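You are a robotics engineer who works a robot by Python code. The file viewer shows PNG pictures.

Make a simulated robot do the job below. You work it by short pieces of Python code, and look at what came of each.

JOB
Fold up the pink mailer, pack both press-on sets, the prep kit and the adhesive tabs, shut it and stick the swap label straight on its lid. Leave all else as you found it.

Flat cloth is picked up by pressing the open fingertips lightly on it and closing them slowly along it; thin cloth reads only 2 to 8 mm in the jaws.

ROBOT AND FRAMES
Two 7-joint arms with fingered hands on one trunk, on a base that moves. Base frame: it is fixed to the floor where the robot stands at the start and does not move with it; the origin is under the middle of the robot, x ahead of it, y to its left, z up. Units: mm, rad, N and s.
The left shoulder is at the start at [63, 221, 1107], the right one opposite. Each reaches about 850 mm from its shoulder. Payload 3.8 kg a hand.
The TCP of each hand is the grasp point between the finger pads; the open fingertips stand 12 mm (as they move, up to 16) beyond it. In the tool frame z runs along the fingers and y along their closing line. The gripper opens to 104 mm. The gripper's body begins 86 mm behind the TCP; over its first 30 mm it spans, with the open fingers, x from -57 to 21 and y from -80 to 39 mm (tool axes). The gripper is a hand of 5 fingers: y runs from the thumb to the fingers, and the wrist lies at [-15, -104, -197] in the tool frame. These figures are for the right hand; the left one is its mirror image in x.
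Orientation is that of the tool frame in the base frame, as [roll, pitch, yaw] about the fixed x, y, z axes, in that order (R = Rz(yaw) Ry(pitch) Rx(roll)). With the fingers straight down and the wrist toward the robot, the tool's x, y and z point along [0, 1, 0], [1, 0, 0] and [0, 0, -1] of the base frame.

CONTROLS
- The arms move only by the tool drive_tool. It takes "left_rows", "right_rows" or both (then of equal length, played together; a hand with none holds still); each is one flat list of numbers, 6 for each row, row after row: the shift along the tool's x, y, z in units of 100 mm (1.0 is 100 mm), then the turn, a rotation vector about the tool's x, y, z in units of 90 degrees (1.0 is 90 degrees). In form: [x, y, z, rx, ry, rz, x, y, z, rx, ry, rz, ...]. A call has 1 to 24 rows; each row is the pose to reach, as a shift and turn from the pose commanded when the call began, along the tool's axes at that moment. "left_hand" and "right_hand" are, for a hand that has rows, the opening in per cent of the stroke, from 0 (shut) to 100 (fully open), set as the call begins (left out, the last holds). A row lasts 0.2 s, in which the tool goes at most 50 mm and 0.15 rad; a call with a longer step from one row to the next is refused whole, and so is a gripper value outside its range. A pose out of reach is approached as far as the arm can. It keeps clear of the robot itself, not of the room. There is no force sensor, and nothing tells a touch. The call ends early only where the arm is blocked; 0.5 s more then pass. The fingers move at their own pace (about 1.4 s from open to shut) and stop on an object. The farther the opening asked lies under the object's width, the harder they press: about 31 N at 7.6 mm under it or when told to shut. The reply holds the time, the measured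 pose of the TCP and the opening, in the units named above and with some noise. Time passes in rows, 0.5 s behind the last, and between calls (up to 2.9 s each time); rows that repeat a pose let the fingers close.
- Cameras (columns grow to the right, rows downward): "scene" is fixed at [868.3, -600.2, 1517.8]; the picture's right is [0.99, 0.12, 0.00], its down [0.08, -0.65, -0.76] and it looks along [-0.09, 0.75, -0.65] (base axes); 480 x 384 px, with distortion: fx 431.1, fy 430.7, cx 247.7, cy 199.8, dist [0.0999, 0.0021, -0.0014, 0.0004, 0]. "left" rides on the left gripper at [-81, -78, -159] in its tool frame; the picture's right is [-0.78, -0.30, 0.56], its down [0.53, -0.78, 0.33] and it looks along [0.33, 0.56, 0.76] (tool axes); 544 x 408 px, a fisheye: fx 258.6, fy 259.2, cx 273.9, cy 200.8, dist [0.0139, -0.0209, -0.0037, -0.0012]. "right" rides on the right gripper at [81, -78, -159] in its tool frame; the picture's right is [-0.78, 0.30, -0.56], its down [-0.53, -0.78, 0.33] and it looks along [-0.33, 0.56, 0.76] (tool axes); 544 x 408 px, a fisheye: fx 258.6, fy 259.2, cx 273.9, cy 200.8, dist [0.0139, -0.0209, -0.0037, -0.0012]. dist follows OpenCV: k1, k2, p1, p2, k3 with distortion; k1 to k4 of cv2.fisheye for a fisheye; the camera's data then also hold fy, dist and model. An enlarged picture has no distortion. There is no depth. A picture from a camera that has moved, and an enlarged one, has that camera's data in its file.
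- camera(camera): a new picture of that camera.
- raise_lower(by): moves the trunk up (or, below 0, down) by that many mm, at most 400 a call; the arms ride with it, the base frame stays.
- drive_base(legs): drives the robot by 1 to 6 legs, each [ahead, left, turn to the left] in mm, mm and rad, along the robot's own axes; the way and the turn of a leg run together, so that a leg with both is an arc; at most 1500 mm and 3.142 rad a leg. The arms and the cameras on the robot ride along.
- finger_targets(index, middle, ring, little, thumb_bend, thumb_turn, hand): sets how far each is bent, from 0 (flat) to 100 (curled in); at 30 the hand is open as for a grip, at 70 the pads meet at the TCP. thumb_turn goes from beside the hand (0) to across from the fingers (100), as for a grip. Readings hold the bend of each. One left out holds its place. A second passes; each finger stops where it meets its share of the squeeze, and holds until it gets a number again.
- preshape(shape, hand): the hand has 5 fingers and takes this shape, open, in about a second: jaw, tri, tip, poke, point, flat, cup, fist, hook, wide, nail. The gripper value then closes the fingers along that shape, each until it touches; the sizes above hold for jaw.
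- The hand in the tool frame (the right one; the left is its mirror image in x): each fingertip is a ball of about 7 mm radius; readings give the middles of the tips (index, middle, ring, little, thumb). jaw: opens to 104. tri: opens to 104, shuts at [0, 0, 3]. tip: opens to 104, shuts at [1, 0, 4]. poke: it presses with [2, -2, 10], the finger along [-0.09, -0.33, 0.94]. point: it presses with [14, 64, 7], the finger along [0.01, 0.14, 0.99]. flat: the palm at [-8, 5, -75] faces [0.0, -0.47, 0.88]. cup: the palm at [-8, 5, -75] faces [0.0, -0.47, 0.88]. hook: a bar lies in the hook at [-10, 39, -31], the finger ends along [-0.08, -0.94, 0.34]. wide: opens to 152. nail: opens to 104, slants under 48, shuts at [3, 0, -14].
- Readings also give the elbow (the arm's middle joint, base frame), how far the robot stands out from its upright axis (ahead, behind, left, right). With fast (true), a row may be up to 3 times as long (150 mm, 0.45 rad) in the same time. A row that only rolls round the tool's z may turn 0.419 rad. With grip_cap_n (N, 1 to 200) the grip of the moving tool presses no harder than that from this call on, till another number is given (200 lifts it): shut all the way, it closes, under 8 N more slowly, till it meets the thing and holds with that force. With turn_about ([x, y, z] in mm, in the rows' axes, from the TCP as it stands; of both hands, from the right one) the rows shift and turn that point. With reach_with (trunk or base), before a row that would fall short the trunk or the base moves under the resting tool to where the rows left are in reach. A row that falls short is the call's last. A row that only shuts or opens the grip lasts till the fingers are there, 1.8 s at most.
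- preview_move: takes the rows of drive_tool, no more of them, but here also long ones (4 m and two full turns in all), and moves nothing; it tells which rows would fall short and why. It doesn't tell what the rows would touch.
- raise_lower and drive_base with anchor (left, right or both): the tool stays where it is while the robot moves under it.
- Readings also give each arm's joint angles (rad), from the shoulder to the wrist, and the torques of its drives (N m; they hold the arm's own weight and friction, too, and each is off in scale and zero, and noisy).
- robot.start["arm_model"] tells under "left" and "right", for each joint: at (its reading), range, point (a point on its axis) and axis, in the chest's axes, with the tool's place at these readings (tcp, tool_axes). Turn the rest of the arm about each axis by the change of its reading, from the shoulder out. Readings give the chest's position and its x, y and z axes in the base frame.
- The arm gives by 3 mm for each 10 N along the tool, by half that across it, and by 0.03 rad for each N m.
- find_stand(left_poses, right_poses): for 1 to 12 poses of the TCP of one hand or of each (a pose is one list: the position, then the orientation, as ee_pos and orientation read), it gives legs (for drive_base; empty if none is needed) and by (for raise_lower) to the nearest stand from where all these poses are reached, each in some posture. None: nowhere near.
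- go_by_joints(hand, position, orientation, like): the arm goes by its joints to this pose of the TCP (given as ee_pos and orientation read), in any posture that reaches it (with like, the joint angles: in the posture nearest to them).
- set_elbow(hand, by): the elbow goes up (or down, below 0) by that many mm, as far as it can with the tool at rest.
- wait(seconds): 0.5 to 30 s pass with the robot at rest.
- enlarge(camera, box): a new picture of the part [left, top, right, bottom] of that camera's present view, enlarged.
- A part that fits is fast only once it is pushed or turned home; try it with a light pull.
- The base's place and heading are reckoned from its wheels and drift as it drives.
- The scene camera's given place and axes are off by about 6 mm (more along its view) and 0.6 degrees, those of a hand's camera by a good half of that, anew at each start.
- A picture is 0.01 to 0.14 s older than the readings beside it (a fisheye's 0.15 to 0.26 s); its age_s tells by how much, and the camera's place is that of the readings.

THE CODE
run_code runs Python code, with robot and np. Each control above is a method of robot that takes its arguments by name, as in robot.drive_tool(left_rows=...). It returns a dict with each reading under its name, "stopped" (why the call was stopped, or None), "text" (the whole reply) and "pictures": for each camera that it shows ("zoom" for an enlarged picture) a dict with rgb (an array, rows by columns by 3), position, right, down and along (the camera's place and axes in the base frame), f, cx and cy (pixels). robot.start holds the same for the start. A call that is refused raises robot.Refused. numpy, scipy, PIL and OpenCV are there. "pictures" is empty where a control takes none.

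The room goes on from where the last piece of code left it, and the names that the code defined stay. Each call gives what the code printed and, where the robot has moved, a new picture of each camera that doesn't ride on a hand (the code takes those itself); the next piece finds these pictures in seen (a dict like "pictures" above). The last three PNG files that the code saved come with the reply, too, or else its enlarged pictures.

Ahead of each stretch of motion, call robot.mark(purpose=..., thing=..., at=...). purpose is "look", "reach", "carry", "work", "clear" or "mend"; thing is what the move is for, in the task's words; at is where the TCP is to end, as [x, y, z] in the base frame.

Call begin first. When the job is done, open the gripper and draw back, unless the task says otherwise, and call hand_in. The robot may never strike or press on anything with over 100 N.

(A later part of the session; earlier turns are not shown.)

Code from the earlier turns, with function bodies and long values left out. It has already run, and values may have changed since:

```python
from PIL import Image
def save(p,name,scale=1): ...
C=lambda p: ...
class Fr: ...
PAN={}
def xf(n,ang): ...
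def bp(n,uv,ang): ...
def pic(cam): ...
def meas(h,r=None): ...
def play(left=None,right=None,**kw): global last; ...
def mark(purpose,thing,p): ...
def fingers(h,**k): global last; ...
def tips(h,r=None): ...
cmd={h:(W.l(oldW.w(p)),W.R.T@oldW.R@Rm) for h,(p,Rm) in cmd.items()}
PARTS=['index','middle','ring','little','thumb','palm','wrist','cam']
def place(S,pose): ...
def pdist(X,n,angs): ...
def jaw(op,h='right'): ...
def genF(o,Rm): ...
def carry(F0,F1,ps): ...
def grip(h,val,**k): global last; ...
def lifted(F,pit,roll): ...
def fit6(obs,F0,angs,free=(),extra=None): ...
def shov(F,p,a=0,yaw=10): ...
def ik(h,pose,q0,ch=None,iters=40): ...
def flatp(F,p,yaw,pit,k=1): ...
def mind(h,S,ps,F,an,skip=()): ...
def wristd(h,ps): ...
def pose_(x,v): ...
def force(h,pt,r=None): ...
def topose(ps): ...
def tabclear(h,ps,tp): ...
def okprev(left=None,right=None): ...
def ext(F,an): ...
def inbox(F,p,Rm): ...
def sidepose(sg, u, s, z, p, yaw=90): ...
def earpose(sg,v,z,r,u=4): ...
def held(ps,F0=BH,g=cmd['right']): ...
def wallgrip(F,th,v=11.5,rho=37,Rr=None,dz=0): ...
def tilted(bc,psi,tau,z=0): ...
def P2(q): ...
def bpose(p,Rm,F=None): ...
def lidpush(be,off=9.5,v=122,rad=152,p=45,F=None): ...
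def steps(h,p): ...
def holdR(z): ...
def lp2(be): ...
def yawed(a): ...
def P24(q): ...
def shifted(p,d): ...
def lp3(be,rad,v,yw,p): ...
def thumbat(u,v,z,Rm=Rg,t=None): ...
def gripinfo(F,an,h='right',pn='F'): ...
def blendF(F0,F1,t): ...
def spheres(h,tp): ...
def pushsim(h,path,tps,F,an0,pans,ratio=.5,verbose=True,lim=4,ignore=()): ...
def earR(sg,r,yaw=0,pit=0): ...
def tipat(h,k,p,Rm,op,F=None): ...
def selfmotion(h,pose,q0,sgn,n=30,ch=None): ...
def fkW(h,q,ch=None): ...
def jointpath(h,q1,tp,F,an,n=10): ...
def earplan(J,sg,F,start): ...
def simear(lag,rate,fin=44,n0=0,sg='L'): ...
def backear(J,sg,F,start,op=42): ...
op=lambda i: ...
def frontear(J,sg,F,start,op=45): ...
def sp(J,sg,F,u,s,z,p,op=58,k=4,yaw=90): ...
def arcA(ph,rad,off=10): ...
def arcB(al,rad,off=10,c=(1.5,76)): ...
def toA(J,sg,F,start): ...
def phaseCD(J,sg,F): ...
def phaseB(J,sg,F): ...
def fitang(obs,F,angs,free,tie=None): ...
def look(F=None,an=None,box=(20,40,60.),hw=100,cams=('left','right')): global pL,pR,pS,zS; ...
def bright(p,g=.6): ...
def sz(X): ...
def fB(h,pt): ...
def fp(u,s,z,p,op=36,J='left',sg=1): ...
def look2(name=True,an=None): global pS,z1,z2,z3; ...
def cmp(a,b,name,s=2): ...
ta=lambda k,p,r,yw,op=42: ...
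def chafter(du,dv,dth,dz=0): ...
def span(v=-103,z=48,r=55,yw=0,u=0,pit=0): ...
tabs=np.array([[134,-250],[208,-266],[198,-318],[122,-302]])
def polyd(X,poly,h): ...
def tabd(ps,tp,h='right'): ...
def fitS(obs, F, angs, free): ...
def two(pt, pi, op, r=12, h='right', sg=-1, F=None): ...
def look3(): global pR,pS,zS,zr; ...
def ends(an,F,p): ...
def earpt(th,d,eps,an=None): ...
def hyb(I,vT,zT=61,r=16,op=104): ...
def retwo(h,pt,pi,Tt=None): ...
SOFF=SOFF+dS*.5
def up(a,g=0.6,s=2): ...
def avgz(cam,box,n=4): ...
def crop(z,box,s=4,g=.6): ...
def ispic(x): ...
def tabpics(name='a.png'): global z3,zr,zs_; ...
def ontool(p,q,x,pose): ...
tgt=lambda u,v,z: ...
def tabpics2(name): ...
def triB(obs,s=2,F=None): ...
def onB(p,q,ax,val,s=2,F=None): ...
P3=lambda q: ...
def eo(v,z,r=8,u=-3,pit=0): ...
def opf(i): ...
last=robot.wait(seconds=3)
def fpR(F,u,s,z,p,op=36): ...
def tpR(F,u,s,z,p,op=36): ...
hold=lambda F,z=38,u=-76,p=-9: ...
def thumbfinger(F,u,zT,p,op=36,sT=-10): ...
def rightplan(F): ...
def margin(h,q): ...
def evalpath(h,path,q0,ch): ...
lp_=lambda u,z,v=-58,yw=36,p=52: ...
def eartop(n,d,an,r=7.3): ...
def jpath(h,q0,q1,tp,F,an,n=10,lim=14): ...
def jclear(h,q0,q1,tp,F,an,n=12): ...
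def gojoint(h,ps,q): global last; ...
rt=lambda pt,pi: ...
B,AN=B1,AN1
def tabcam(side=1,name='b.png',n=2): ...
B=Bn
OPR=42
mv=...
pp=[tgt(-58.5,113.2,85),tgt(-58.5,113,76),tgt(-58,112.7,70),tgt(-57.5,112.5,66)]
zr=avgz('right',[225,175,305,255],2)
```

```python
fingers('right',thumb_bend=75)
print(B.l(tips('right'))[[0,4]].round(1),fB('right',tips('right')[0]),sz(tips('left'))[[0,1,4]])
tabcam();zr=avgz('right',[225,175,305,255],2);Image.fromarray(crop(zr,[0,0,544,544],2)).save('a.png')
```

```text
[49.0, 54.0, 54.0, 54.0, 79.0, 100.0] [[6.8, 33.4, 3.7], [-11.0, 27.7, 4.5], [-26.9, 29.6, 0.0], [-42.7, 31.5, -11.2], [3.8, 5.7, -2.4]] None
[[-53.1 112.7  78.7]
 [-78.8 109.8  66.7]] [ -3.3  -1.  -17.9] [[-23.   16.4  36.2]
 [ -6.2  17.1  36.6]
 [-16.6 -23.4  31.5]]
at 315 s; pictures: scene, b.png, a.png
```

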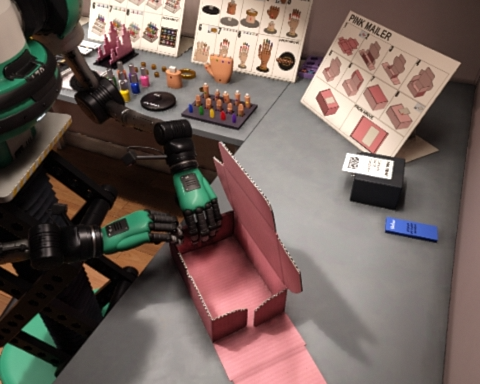

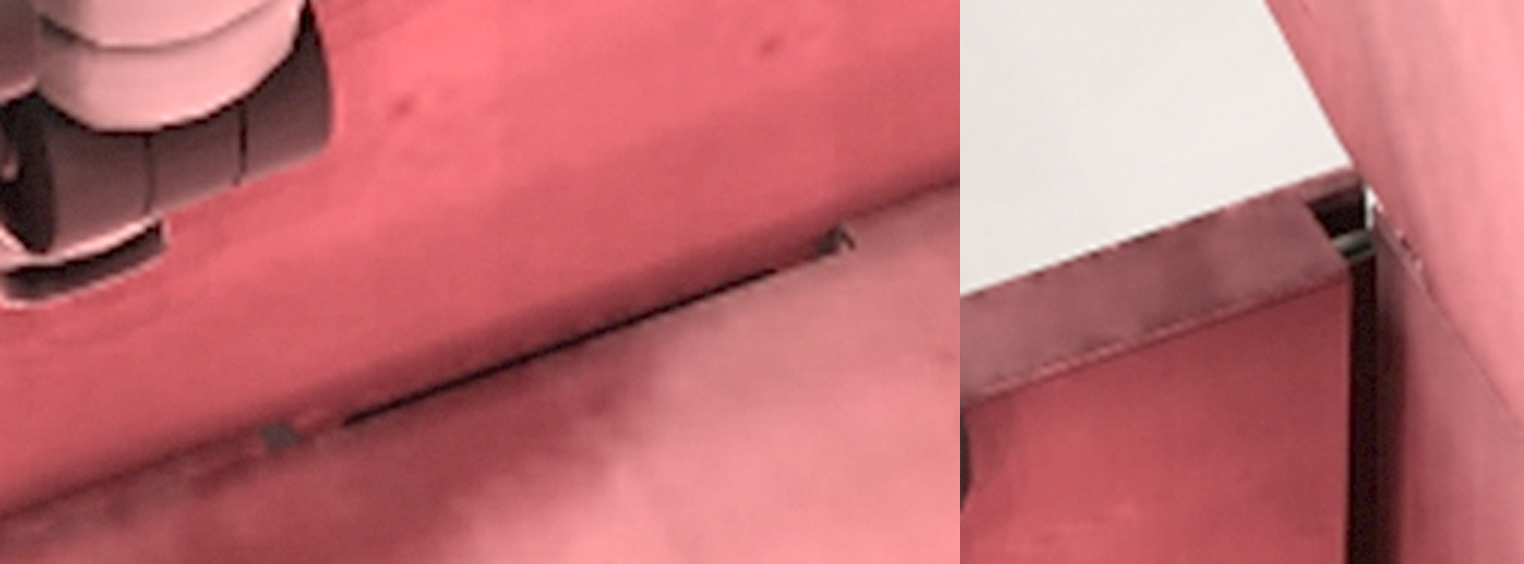

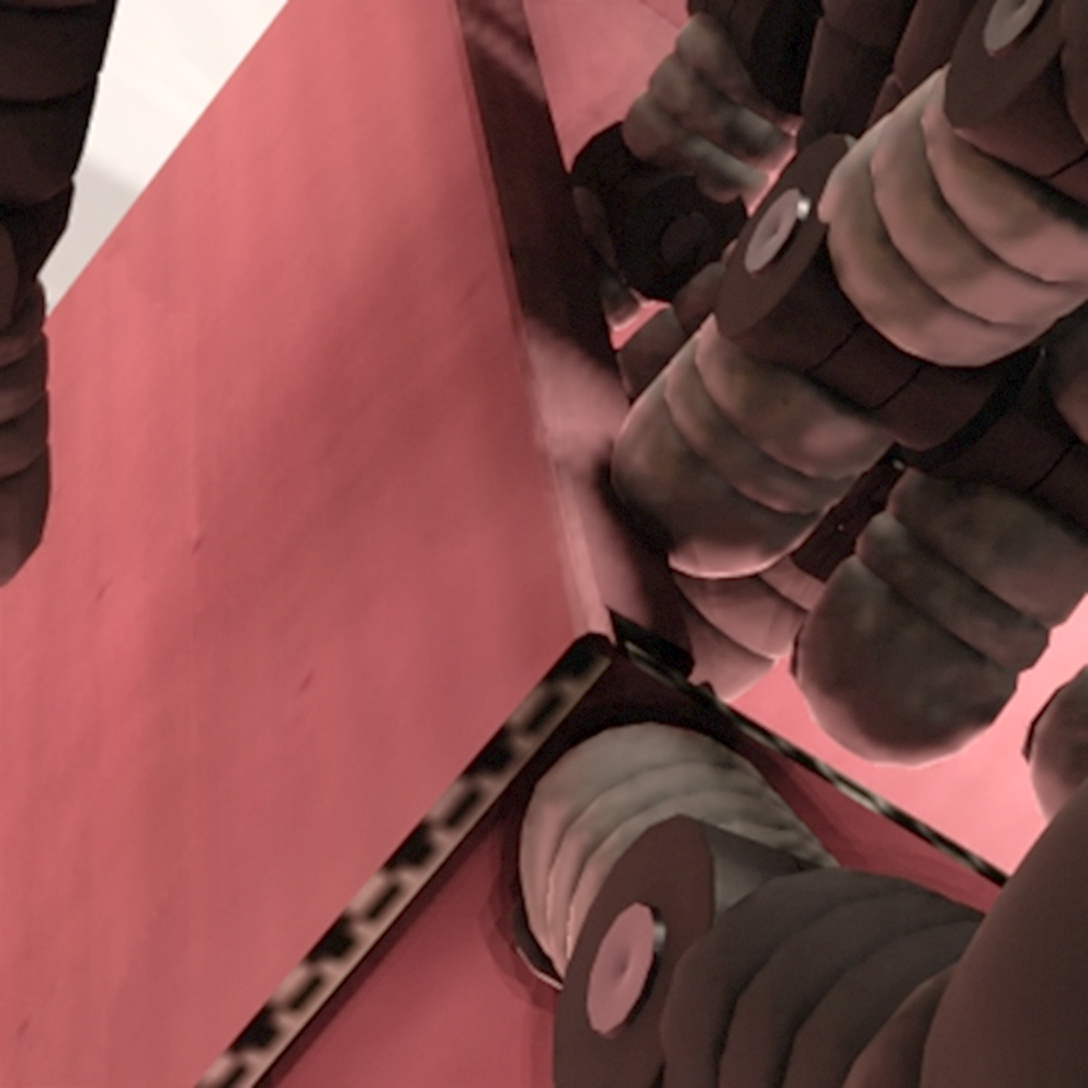

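```python
pth=[tgt(-56,112.5,74),tgt(-58,112,90),tgt(-66,108,108)]
mark('clear','pink mailer: left wall strip',pth[-1][0])
play(right=pth,right_hand=52/1.04);print(B.l(tips('right'))[[0,4]].round(1),sz(tips('left'))[[0,1,4]],last['clock'])
tabcam();zr=avgz('right',[215,195,305,285],2);Image.fromarray(crop(zr,[0,0,544,544],2)).save('a.png')
```

```text
[[ -59.6  108.1  112.8]
 [-117.9  102.2   73.3]] [[-20.6  17.3  36.3]
 [ -3.8  18.1  36.7]
 [-14.2 -22.4  31.6]] 317.2
at 317 s; pictures: scene, b.png, a.png
```

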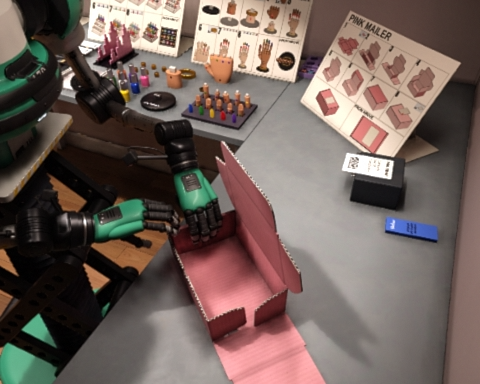

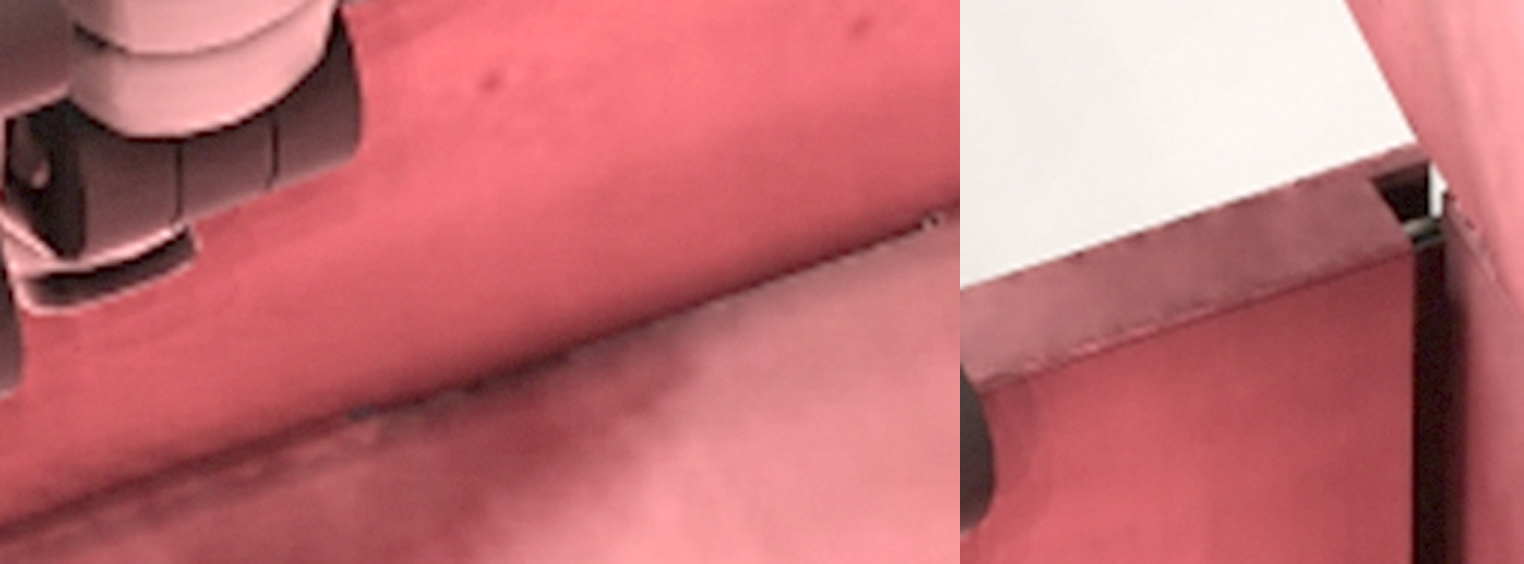

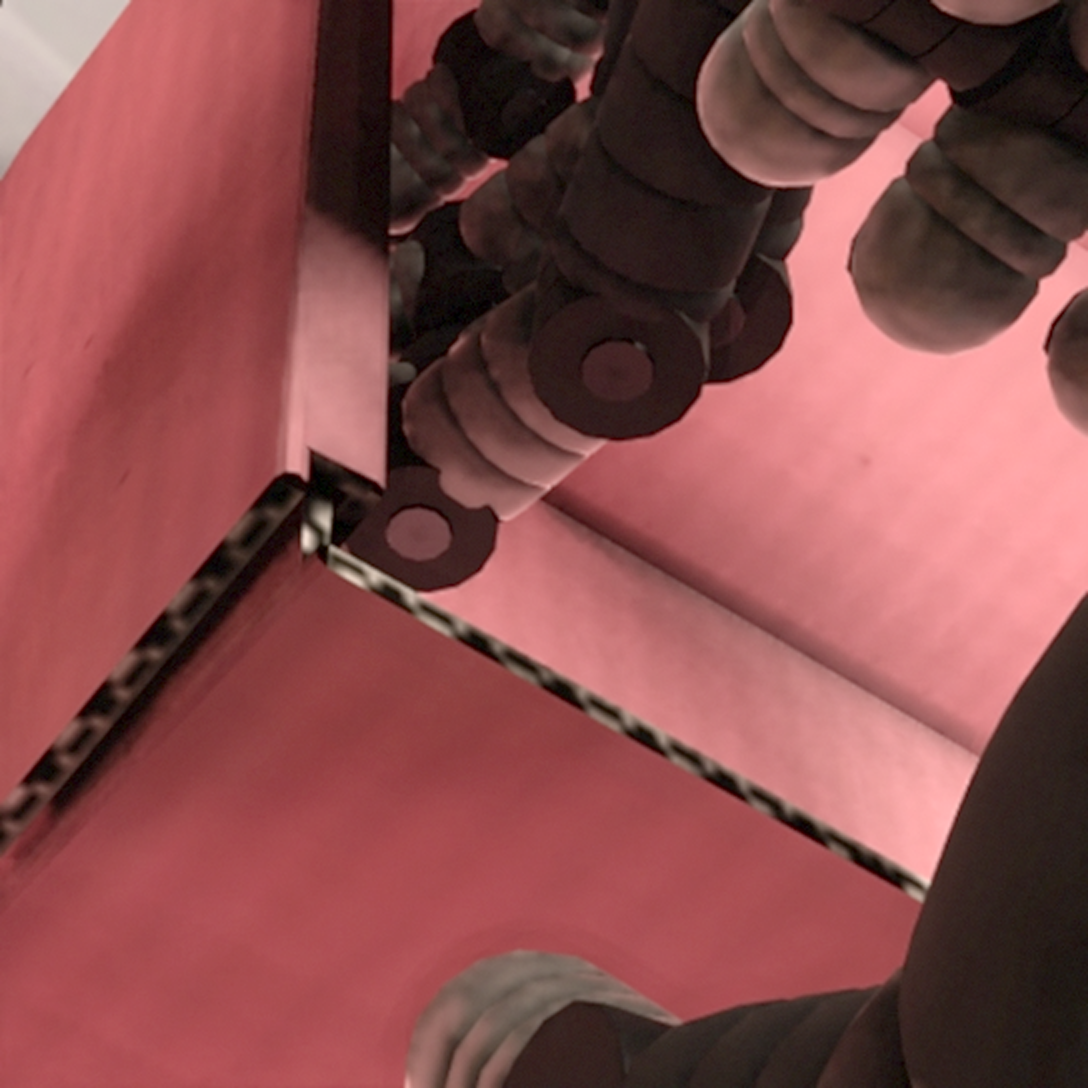

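```python
AN.update(sL=90,iL=90,oL=90,F=87,B=88,lid=8.5,eFR=95,eBR=83)
pS=shifted(pic('scene'),SOFF);zS=avgz('scene',[150,140,330,370],2);zS['rgb']=zS['rgb'].astype(np.uint8);zS=shifted(zS,SOFF);save(bright(zS,.8),'c.png',3)
pL=pic('left');pR=pic('right');save(bright(pL,.8),'l.png',2);save(bright(pR,.8),'r.png',2)
```

```text
at 317 s; pictures: c.png, l.png, r.png
```

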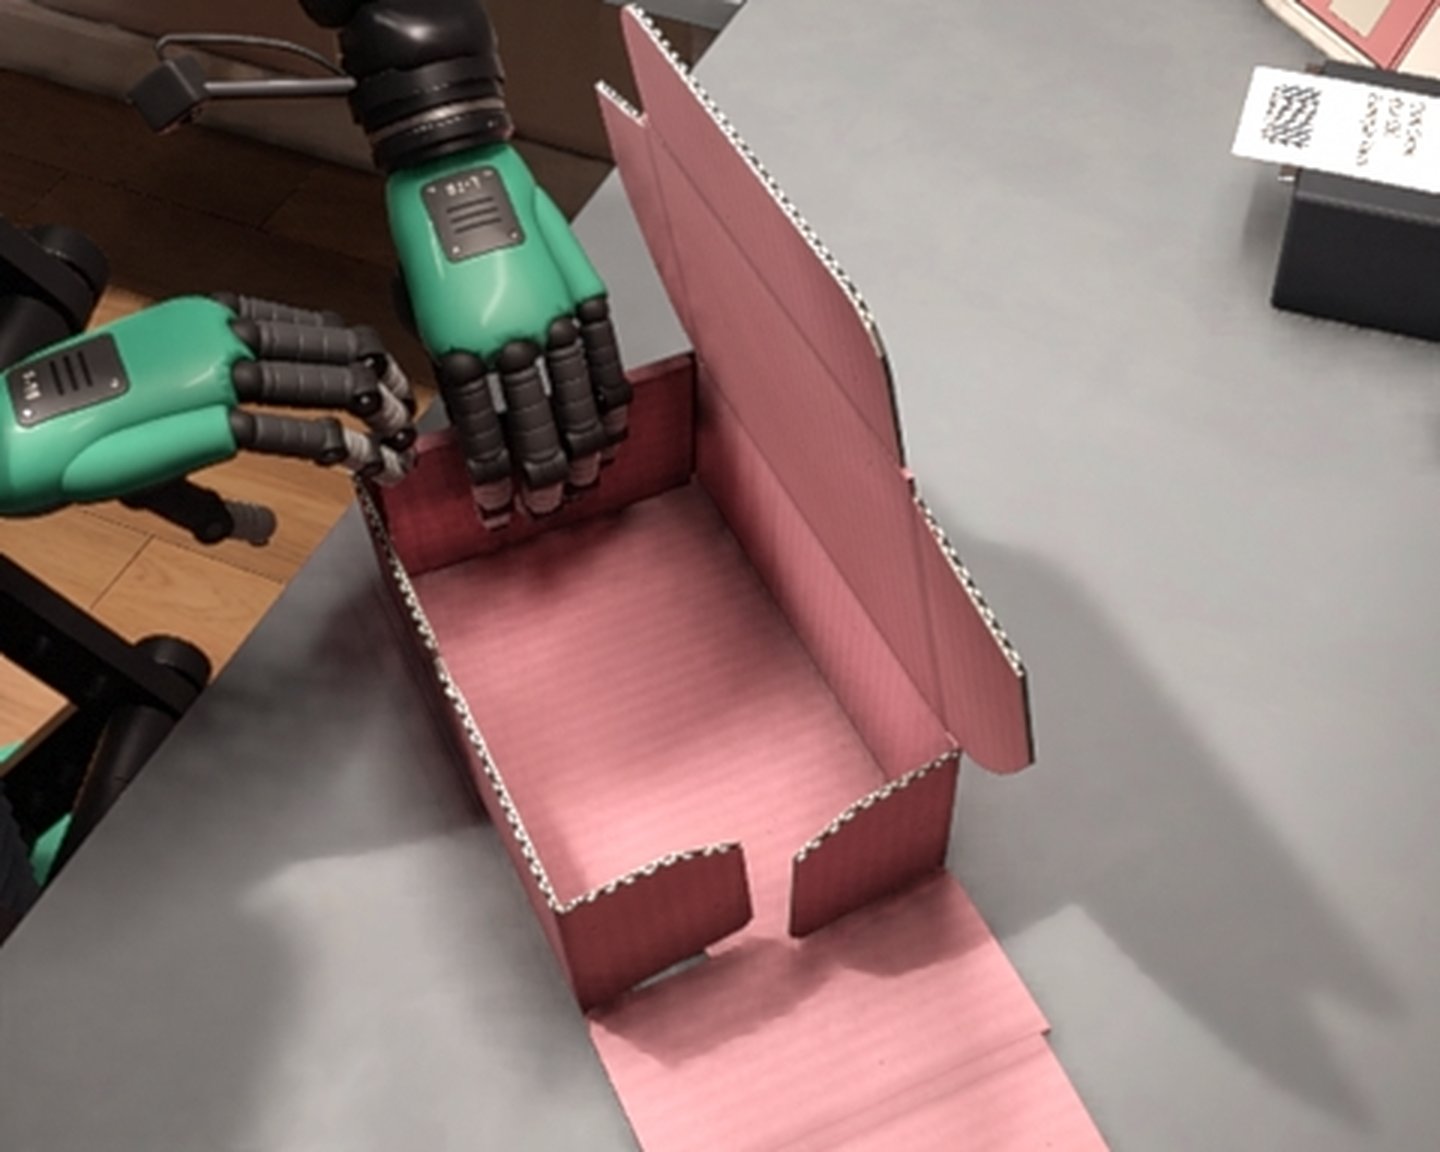

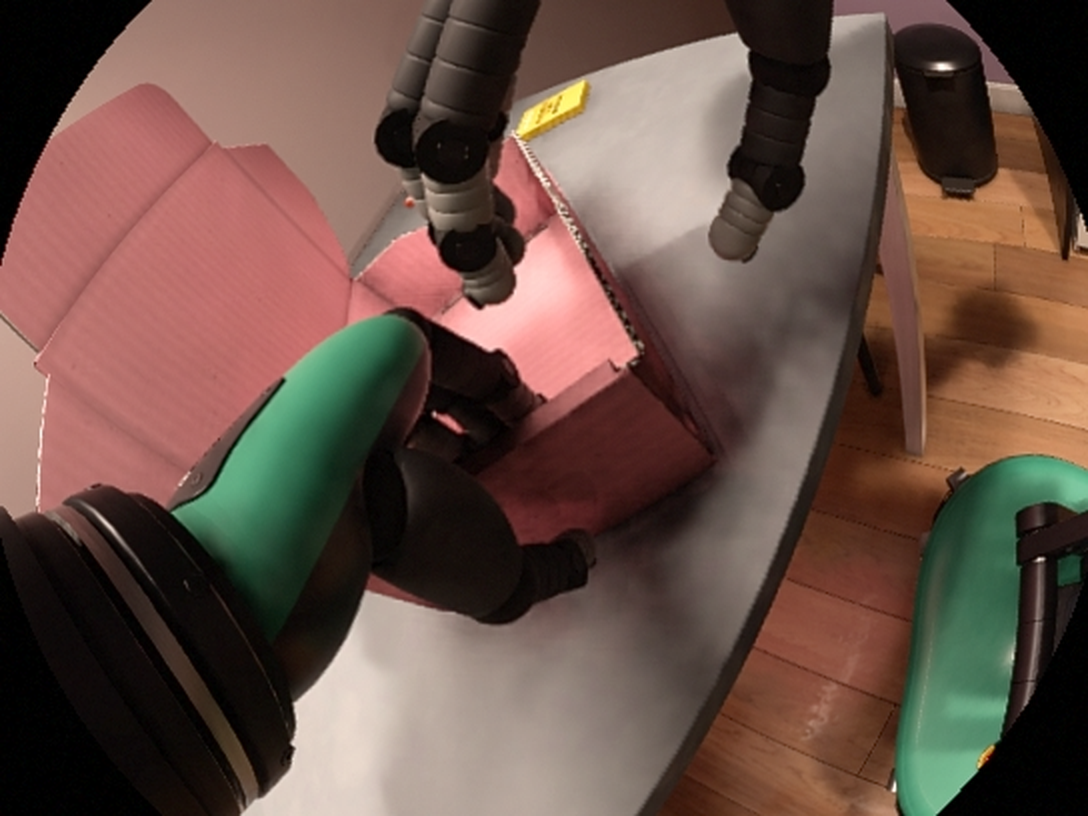

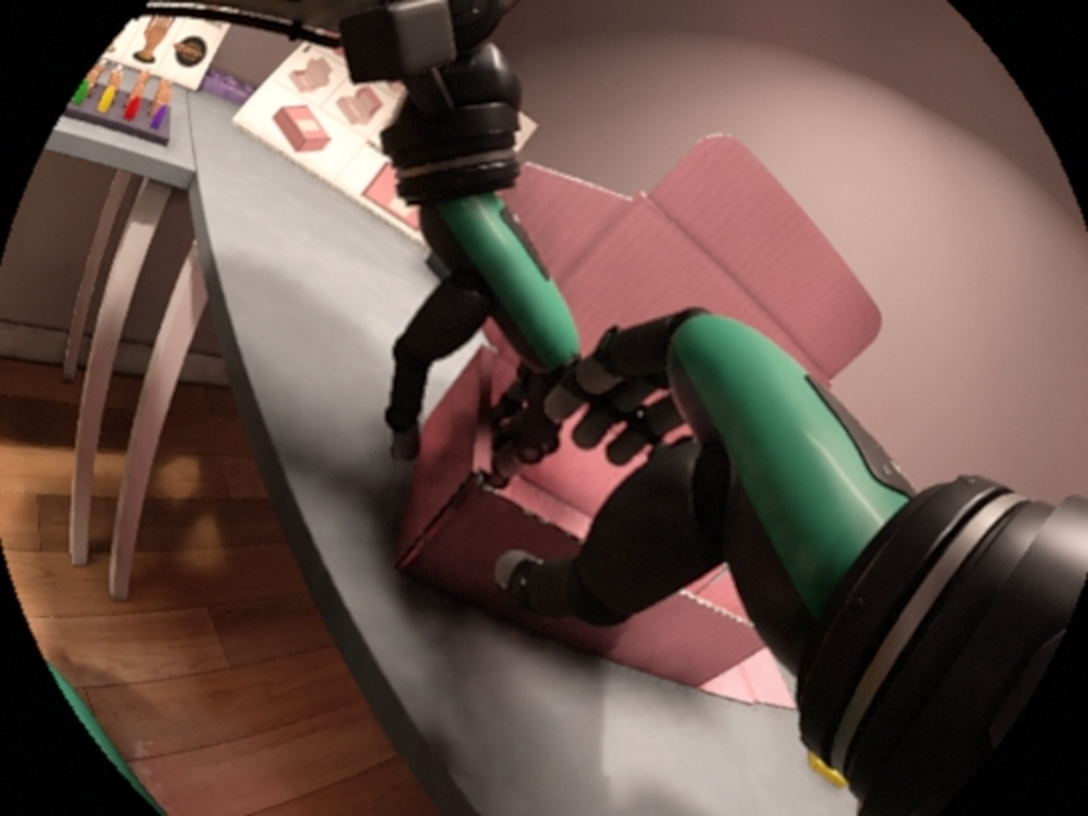

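```python
obs=[(zS,'base',[[-75.5,-118.5]],P3((588,1018))),(zS,'base',[[75.5,-118.5]],P3((947,870))),(zS,'F',[[-147.5,-115.7]],P3((560,909))),(zS,'F',[[-147.5,115.7]],P3((359,478))),
(zS,'eFR',[[-129.2,-185.5]],P3((740,845))),(zS,'eBR',[[129.2,-185.4]],P3((796,858))),(zS,'eBR',[[145,-115.5]],P3((958,752))),(zS,'oR',[[75.5,-192.4]],P3((1050,1030))),
(zS,'lid',[[292.3,-108]],P3((908,473))),(zS,'dR',[[262.9,-171.1]],P3((1024,672))),(zS,'dR',[[211.1,-171.4]],P3((1032,762))),(zS,'dL',[[262.9,171.1]],P3((600,83))),(zS,'dL',[[285.1,108]],P3((641,120))),
(pL,'base',[[-75.5,118.5,-1]],P2((714,461))),(pL,'oL',[[-75.5,192.4]],P2((627,366))),(pL,'eBR',[[145,-115.5]],P2((355,279))),(pL,'lid',[[292.3,-108]],P2((218,143))),(pL,'F',[[-147.5,-115.7]],P2((515,136))),(pL,'lid',[[292.3,108]],P2((34,365))),(pL,'dR',[[262.9,-171.1]],P2((267,144))),
(pR,'base',[[-75.5,118.5,-1]],P2((396,567))),(pR,'oL',[[-75.5,192.4]],P2((475,474))),(pR,'lid',[[292.3,108]],P2((643,193))),(pR,'base',[[-75.5,-118.5]],P2((700,688))),(pR,'dL',[[262.9,171.1]],P2((526,163)))]
B,AN,dS=fitS(obs,B,AN,['F','B','eFR','eBR','lid','dR','dL'])
print(sz(tips('left')),B.l(tips('right')).round(1))
print('lid u at heights',[bp('lid',[148.3+r_,-108,.9],AN).round(1) for r_ in (57,68,79)],[bp('dR',[148.3+r_,-171,.9],AN).round(1) for r_ in (63,79)])
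print(onB(pL,(555,112),2,10,F=Fr((0,0),0,0)),[onB(pL,q_,2,10,F=Fr((0,0),0,0)) for q_ in ((517,128),(528,109),(584,80),(583,103))],tabs)
```

```text
pose [ 26.9 -34.3] 46.6 dS [-1.4  0.2 -0.8] {'F': 84.7, 'B': 89.8, 'eFR': 93.2, 'eBR': 84.6, 'lid': 10.2, 'dR': -1.3, 'dL': -2.2} res [1.2 2.  0.8 6.1 1.3 0.9 0.4 1.5 2.6 1.2 0.8 0.4 3.8 0.7 1.7 2.2 4.5 6.1
 1.7 3.6 3.2 0.5 1.4 3.  0.3]
[[-29.   18.6  36.3]
 [-12.2  19.7  36.7]
 [  5.   20.1  39.4]
 [ 19.6  19.1  53. ]
 [-22.1 -21.   31.6]] [[ -67.9  107.3  112.8]
 [ -70.2   90.2  111.2]
 [ -72.9   74.6  113.9]
 [ -79.6   60.2  122.9]
 [-126.3  102.3   73.3]]
lid u at heights [array([  64.1, -108. ,  129.8]), array([  62.2, -108. ,  140.6]), array([  60.3, -108. ,  151.5])] [array([  64.4, -171. ,  135.9]), array([  61.7, -171. ,  151.7])]
[ 138.8 -299.7   10. ] [array([ 190.9, -295.2,   10. ]), array([ 196.4, -329.4,   10. ]), array([ 126.5, -348.5,   10. ]), array([ 102.5, -298.6,   10. ])] [[ 134 -250]
 [ 208 -266]
 [ 198 -318]
 [ 122 -302]]
at 317 s; pictures: none, as the robot has not moved
```

```python
OPR=52
pb=B.l(cmd['left'][0]);Rb=B.R.T@cmd['left'][1];print(pb.round(1),B.l(meas('left')[0]).round(1))
Lp=lambda du,dv,dz: bpose(pb+[du,dv,dz],Rb)
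tl=jaw(34,'left');S=spheres('left',tl)
def lidangle(ps,S,an0,h='left'):
    X=B.l(place(S,ps))
    for a in np.arange(an0['lid'],-25,-.5):
        an=dict(an0,lid=a,B=87.3);d={n:(pdist(X,n,an)-S[:,3]) for n in ('lid','dL','dR','T')};n=min(d,key=lambda k:d[k].min())
        Rm,t_=xf('lid',an);side=(((X-t_)@Rm)[:,2]-S[:,3])[np.minimum.reduce([v for v in d.values()])<40]
        if d[n].min()>0 and (len(side)==0 or side.min()>-1): return a,n,PARTS[int(S[d[n].argmin(),4])],X[d[n].argmin()].round()
for du in (20,40,50,60,70): print(du,lidangle(Lp(du,-25,66),S,AN))
```

```text
[-21.6 120.3  35.9] [-22.5 119.8  37. ]
20 (np.float64(10.162121471307778), 'lid', 'little', array([ 46.,  85., 181.]))
40 (np.float64(2.6621214713077777), 'lid', 'little', array([ 66.,  85., 181.]))
50 (np.float64(-2.3378785286922223), 'lid', 'little', array([ 76.,  85., 181.]))
60 (np.float64(-9.837878528692222), 'lid', 'little', array([ 80.,  70., 118.]))
70 (np.float64(-22.337878528692222), 'lid', 'little', array([ 90.,  70., 118.]))
at 317 s; pictures: none, as the robot has not moved
```

```python
import inspect
print({k:(v['poly'].tolist() if hasattr(v['poly'],'tolist') else v['poly'],{a:b for a,b in v.items() if a!='poly'}) for k,v in PAN.items()})
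print(AN)
look(box=(20,0,60.),hw=110)
```

```text
{'base': ([[-74.5, -118.5, 0.0], [74.5, -118.5, 0.0], [74.5, 118.5, 0.0], [-74.5, 118.5, 0.0]], {'par': None, 'p0': array([0., 0., 0.]), 'ax': array([1., 0., 0.])}), 'F': ([[-74.5, -115.7, 0.0], [-74.5, 115.7, 0.0], [-147.5, 115.7, 0.0], [-147.5, -115.7, 0.0]], {'par': 'base', 'p0': array([-74.5,   0. ,   0. ]), 'ax': array([0., 1., 0.])}), 'B': ([[74.5, -115.5, 0.0], [148.3, -115.5, 0.0], [148.3, 115.5, 0.0], [74.5, 115.5, 0.0]], {'par': 'base', 'p0': array([74.5,  0. ,  0. ]), 'ax': array([ 0., -1.,  0.])}), 'lid': ([[148.3, -108.0, 0.0], [292.3, -108.0, 0.0], [292.3, 108.0, 0.0], [148.3, 108.0, 0.0]], {'par': 'B', 'p0': array([148.3,   0. ,   0. ]), 'ax': array([ 0., -1.,  0.])}), 'T': ([[292.3, -102.7, 0.0], [340.0, -102.7, 0.0], [349.0, -100.0, 0.0], [356.0, -93.0, 0.0], [358.6, -84.0, 0.0], [358.6, 84.0, 0.0], [356.0, 93.0, 0.0], [349.0, 100.0, 0.0], [340.0, 102.7, 0.0], [292.3, 102.7, 0.0]], {'par': 'lid', 'p0': array([292.3,   0. ,   0. ]), 'ax': array([ 0., -1.,  0.])}), 'eFL': ([[-76.5, 115.7, 0.0], [-77.0, 180.5, 0.0], [-81.6, 185.5, 0.0], [-129.2, 185.5, 0.0], [-142.3, 160.1, 0.0], [-145.0, 115.7, 0.0]], {'par': 'F', 'p0': array([  0. , 115.7,   0. ]), 'ax': array([1., 0., 0.])}), 'eBL': ([[76.5, 115.5, 0.0], [77.0, 180.5, 0.0], [81.8, 185.4, 0.0], [129.2, 185.4, 0.0], [142.2, 160.2, 0.0], [145.0, 115.5, 0.0]], {'par': 'B', 'p0': array([  0. , 115.5,   0. ]), 'ax': array([1., 0., 0.])}), 'oL': ([[-75.5, 118.5, 0.0], [75.5, 118.5, 0.0], [75.5, 192.4, 0.0], [-75.5, 192.4, 0.0]], {'par': 'base', 'p0': array([  0. , 118.5,   0. ]), 'ax': array([1., 0., 0.])}), 'sL': ([[-68.4, 192.4, 0.0], [68.4, 192.4, 0.0], [68.4, 199.0, 0.0], [-68.4, 199.0, 0.0]], {'par': 'oL', 'p0': array([  0. , 192.4,   0. ]), 'ax': array([1.,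 0., 0.])}), 'iL': ([[-68.4, 199.0, 0.0], [68.4, 199.0, 0.0], [68.4, 270.0, 0.0], [54.0, 270.0, 0.0], [52.0, 274.0, 0.0], [27.0, 274.0, 0.0], [25.0, 270.0, 0.0], [-25.0, 270.0, 0.0], [-27.0, 274.0, 0.0], [-52.0, 274.0, 0.0], [-54.0, 270.0, 0.0], [-68.4, 270.0, 0.0]], {'par': 'sL', 'p0': array([  0., 199.,   0.]), 'ax': array([1., 0., 0.])}), 'dL': ([[150.5, 108.0, 0.0], [151.5, 117.0, 0.0], [156.2, 128.2, 0.0], [176.5, 150.0, 0.0], [211.1, 171.4, 0.0], [262.9, 171.1, 0.0], [285.1, 108.0, 0.0]], {'par': 'lid', 'p0': array([  0., 108.,   0.]), 'ax': array([1., 0., 0.])}), 'eFR': ([[-76.5, -115.7, 0.0], [-77.0, -180.5, 0.0], [-81.6, -185.5, 0.0], [-129.2, -185.5, 0.0], [-142.3, -160.1, 0.0], [-145.0, -115.7, 0.0]], {'par': 'F', 'p0': array([   0. , -115.7,    0. ]), 'ax': array([-1.,  0.,  0.])}), 'eBR': ([[76.5, -115.5, 0.0], [77.0, -180.5, 0.0], [81.8, -185.4, 0.0], [129.2, -185.4, 0.0], [142.2, -160.2, 0.0], [145.0, -115.5, 0.0]], {'par': 'B', 'p0': array([   0. , -115.5,    0. ]), 'ax': array([-1.,  0.,  0.])}), 'oR': ([[-75.5, -118.5, 0.0], [75.5, -118.5, 0.0], [75.5, -192.4, 0.0], [-75.5, -192.4, 0.0]], {'par': 'base', 'p0': array([   0. , -118.5,    0. ]), 'ax': array([-1.,  0.,  0.])}), 'sR': ([[-68.4, -192.4, 0.0], [68.4, -192.4, 0.0], [68.4, -199.0, 0.0], [-68.4, -199.0, 0.0]], {'par': 'oR', 'p0': array([   0. , -192.4,    0. ]), 'ax': array([-1.,  0.,  0.])}), 'iR': ([[-68.4, -199.0, 0.0], [68.4, -199.0, 0.0], [68.4, -270.0, 0.0], [54.0, -270.0, 0.0], [52.0, -274.0, 0.0], [27.0, -274.0, 0.0], [25.0, -270.0, 0.0], [-25.0, -270.0, 0.0], [-27.0, -274.0, 0.0], [-52.0, -274.0, 0.0], [-54.0, -270.0, 0.0], [-68.4, -270.0, 0.0]], {'par': 'sR', 'p0': array([   0., -199.,    0.]), 'ax': array([-1.,  0.,  0.])}), 'dR': ([[150.5, -108.0, 0.0], [151.5, -117.0, 0.0], [156.2, -128.2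, 0.0], [176.5, -150.0, 0.0], [211.1, -171.4, 0.0], [262.9, -171.1, 0.0], [285.1, -108.0, 0.0]], {'par': 'lid', 'p0': array([   0., -108.,    0.]), 'ax': array([-1.,  0.,  0.])})}
{'F': 84.67128154126763, 'B': 89.77863498154589, 'lid': 10.162121471307778, 'eFL': 90, 'eBL': 88.90936482059743, 'oL': 90, 'sL': 90, 'iL': 90, 'eBR': 84.6077538889912, 'eFR': 93.1830071681135, 'dR': -1.3030615347436094, 'dL': -2.1601866827391842}
at 317 s; pictures: s.png, l.png, r.png
```

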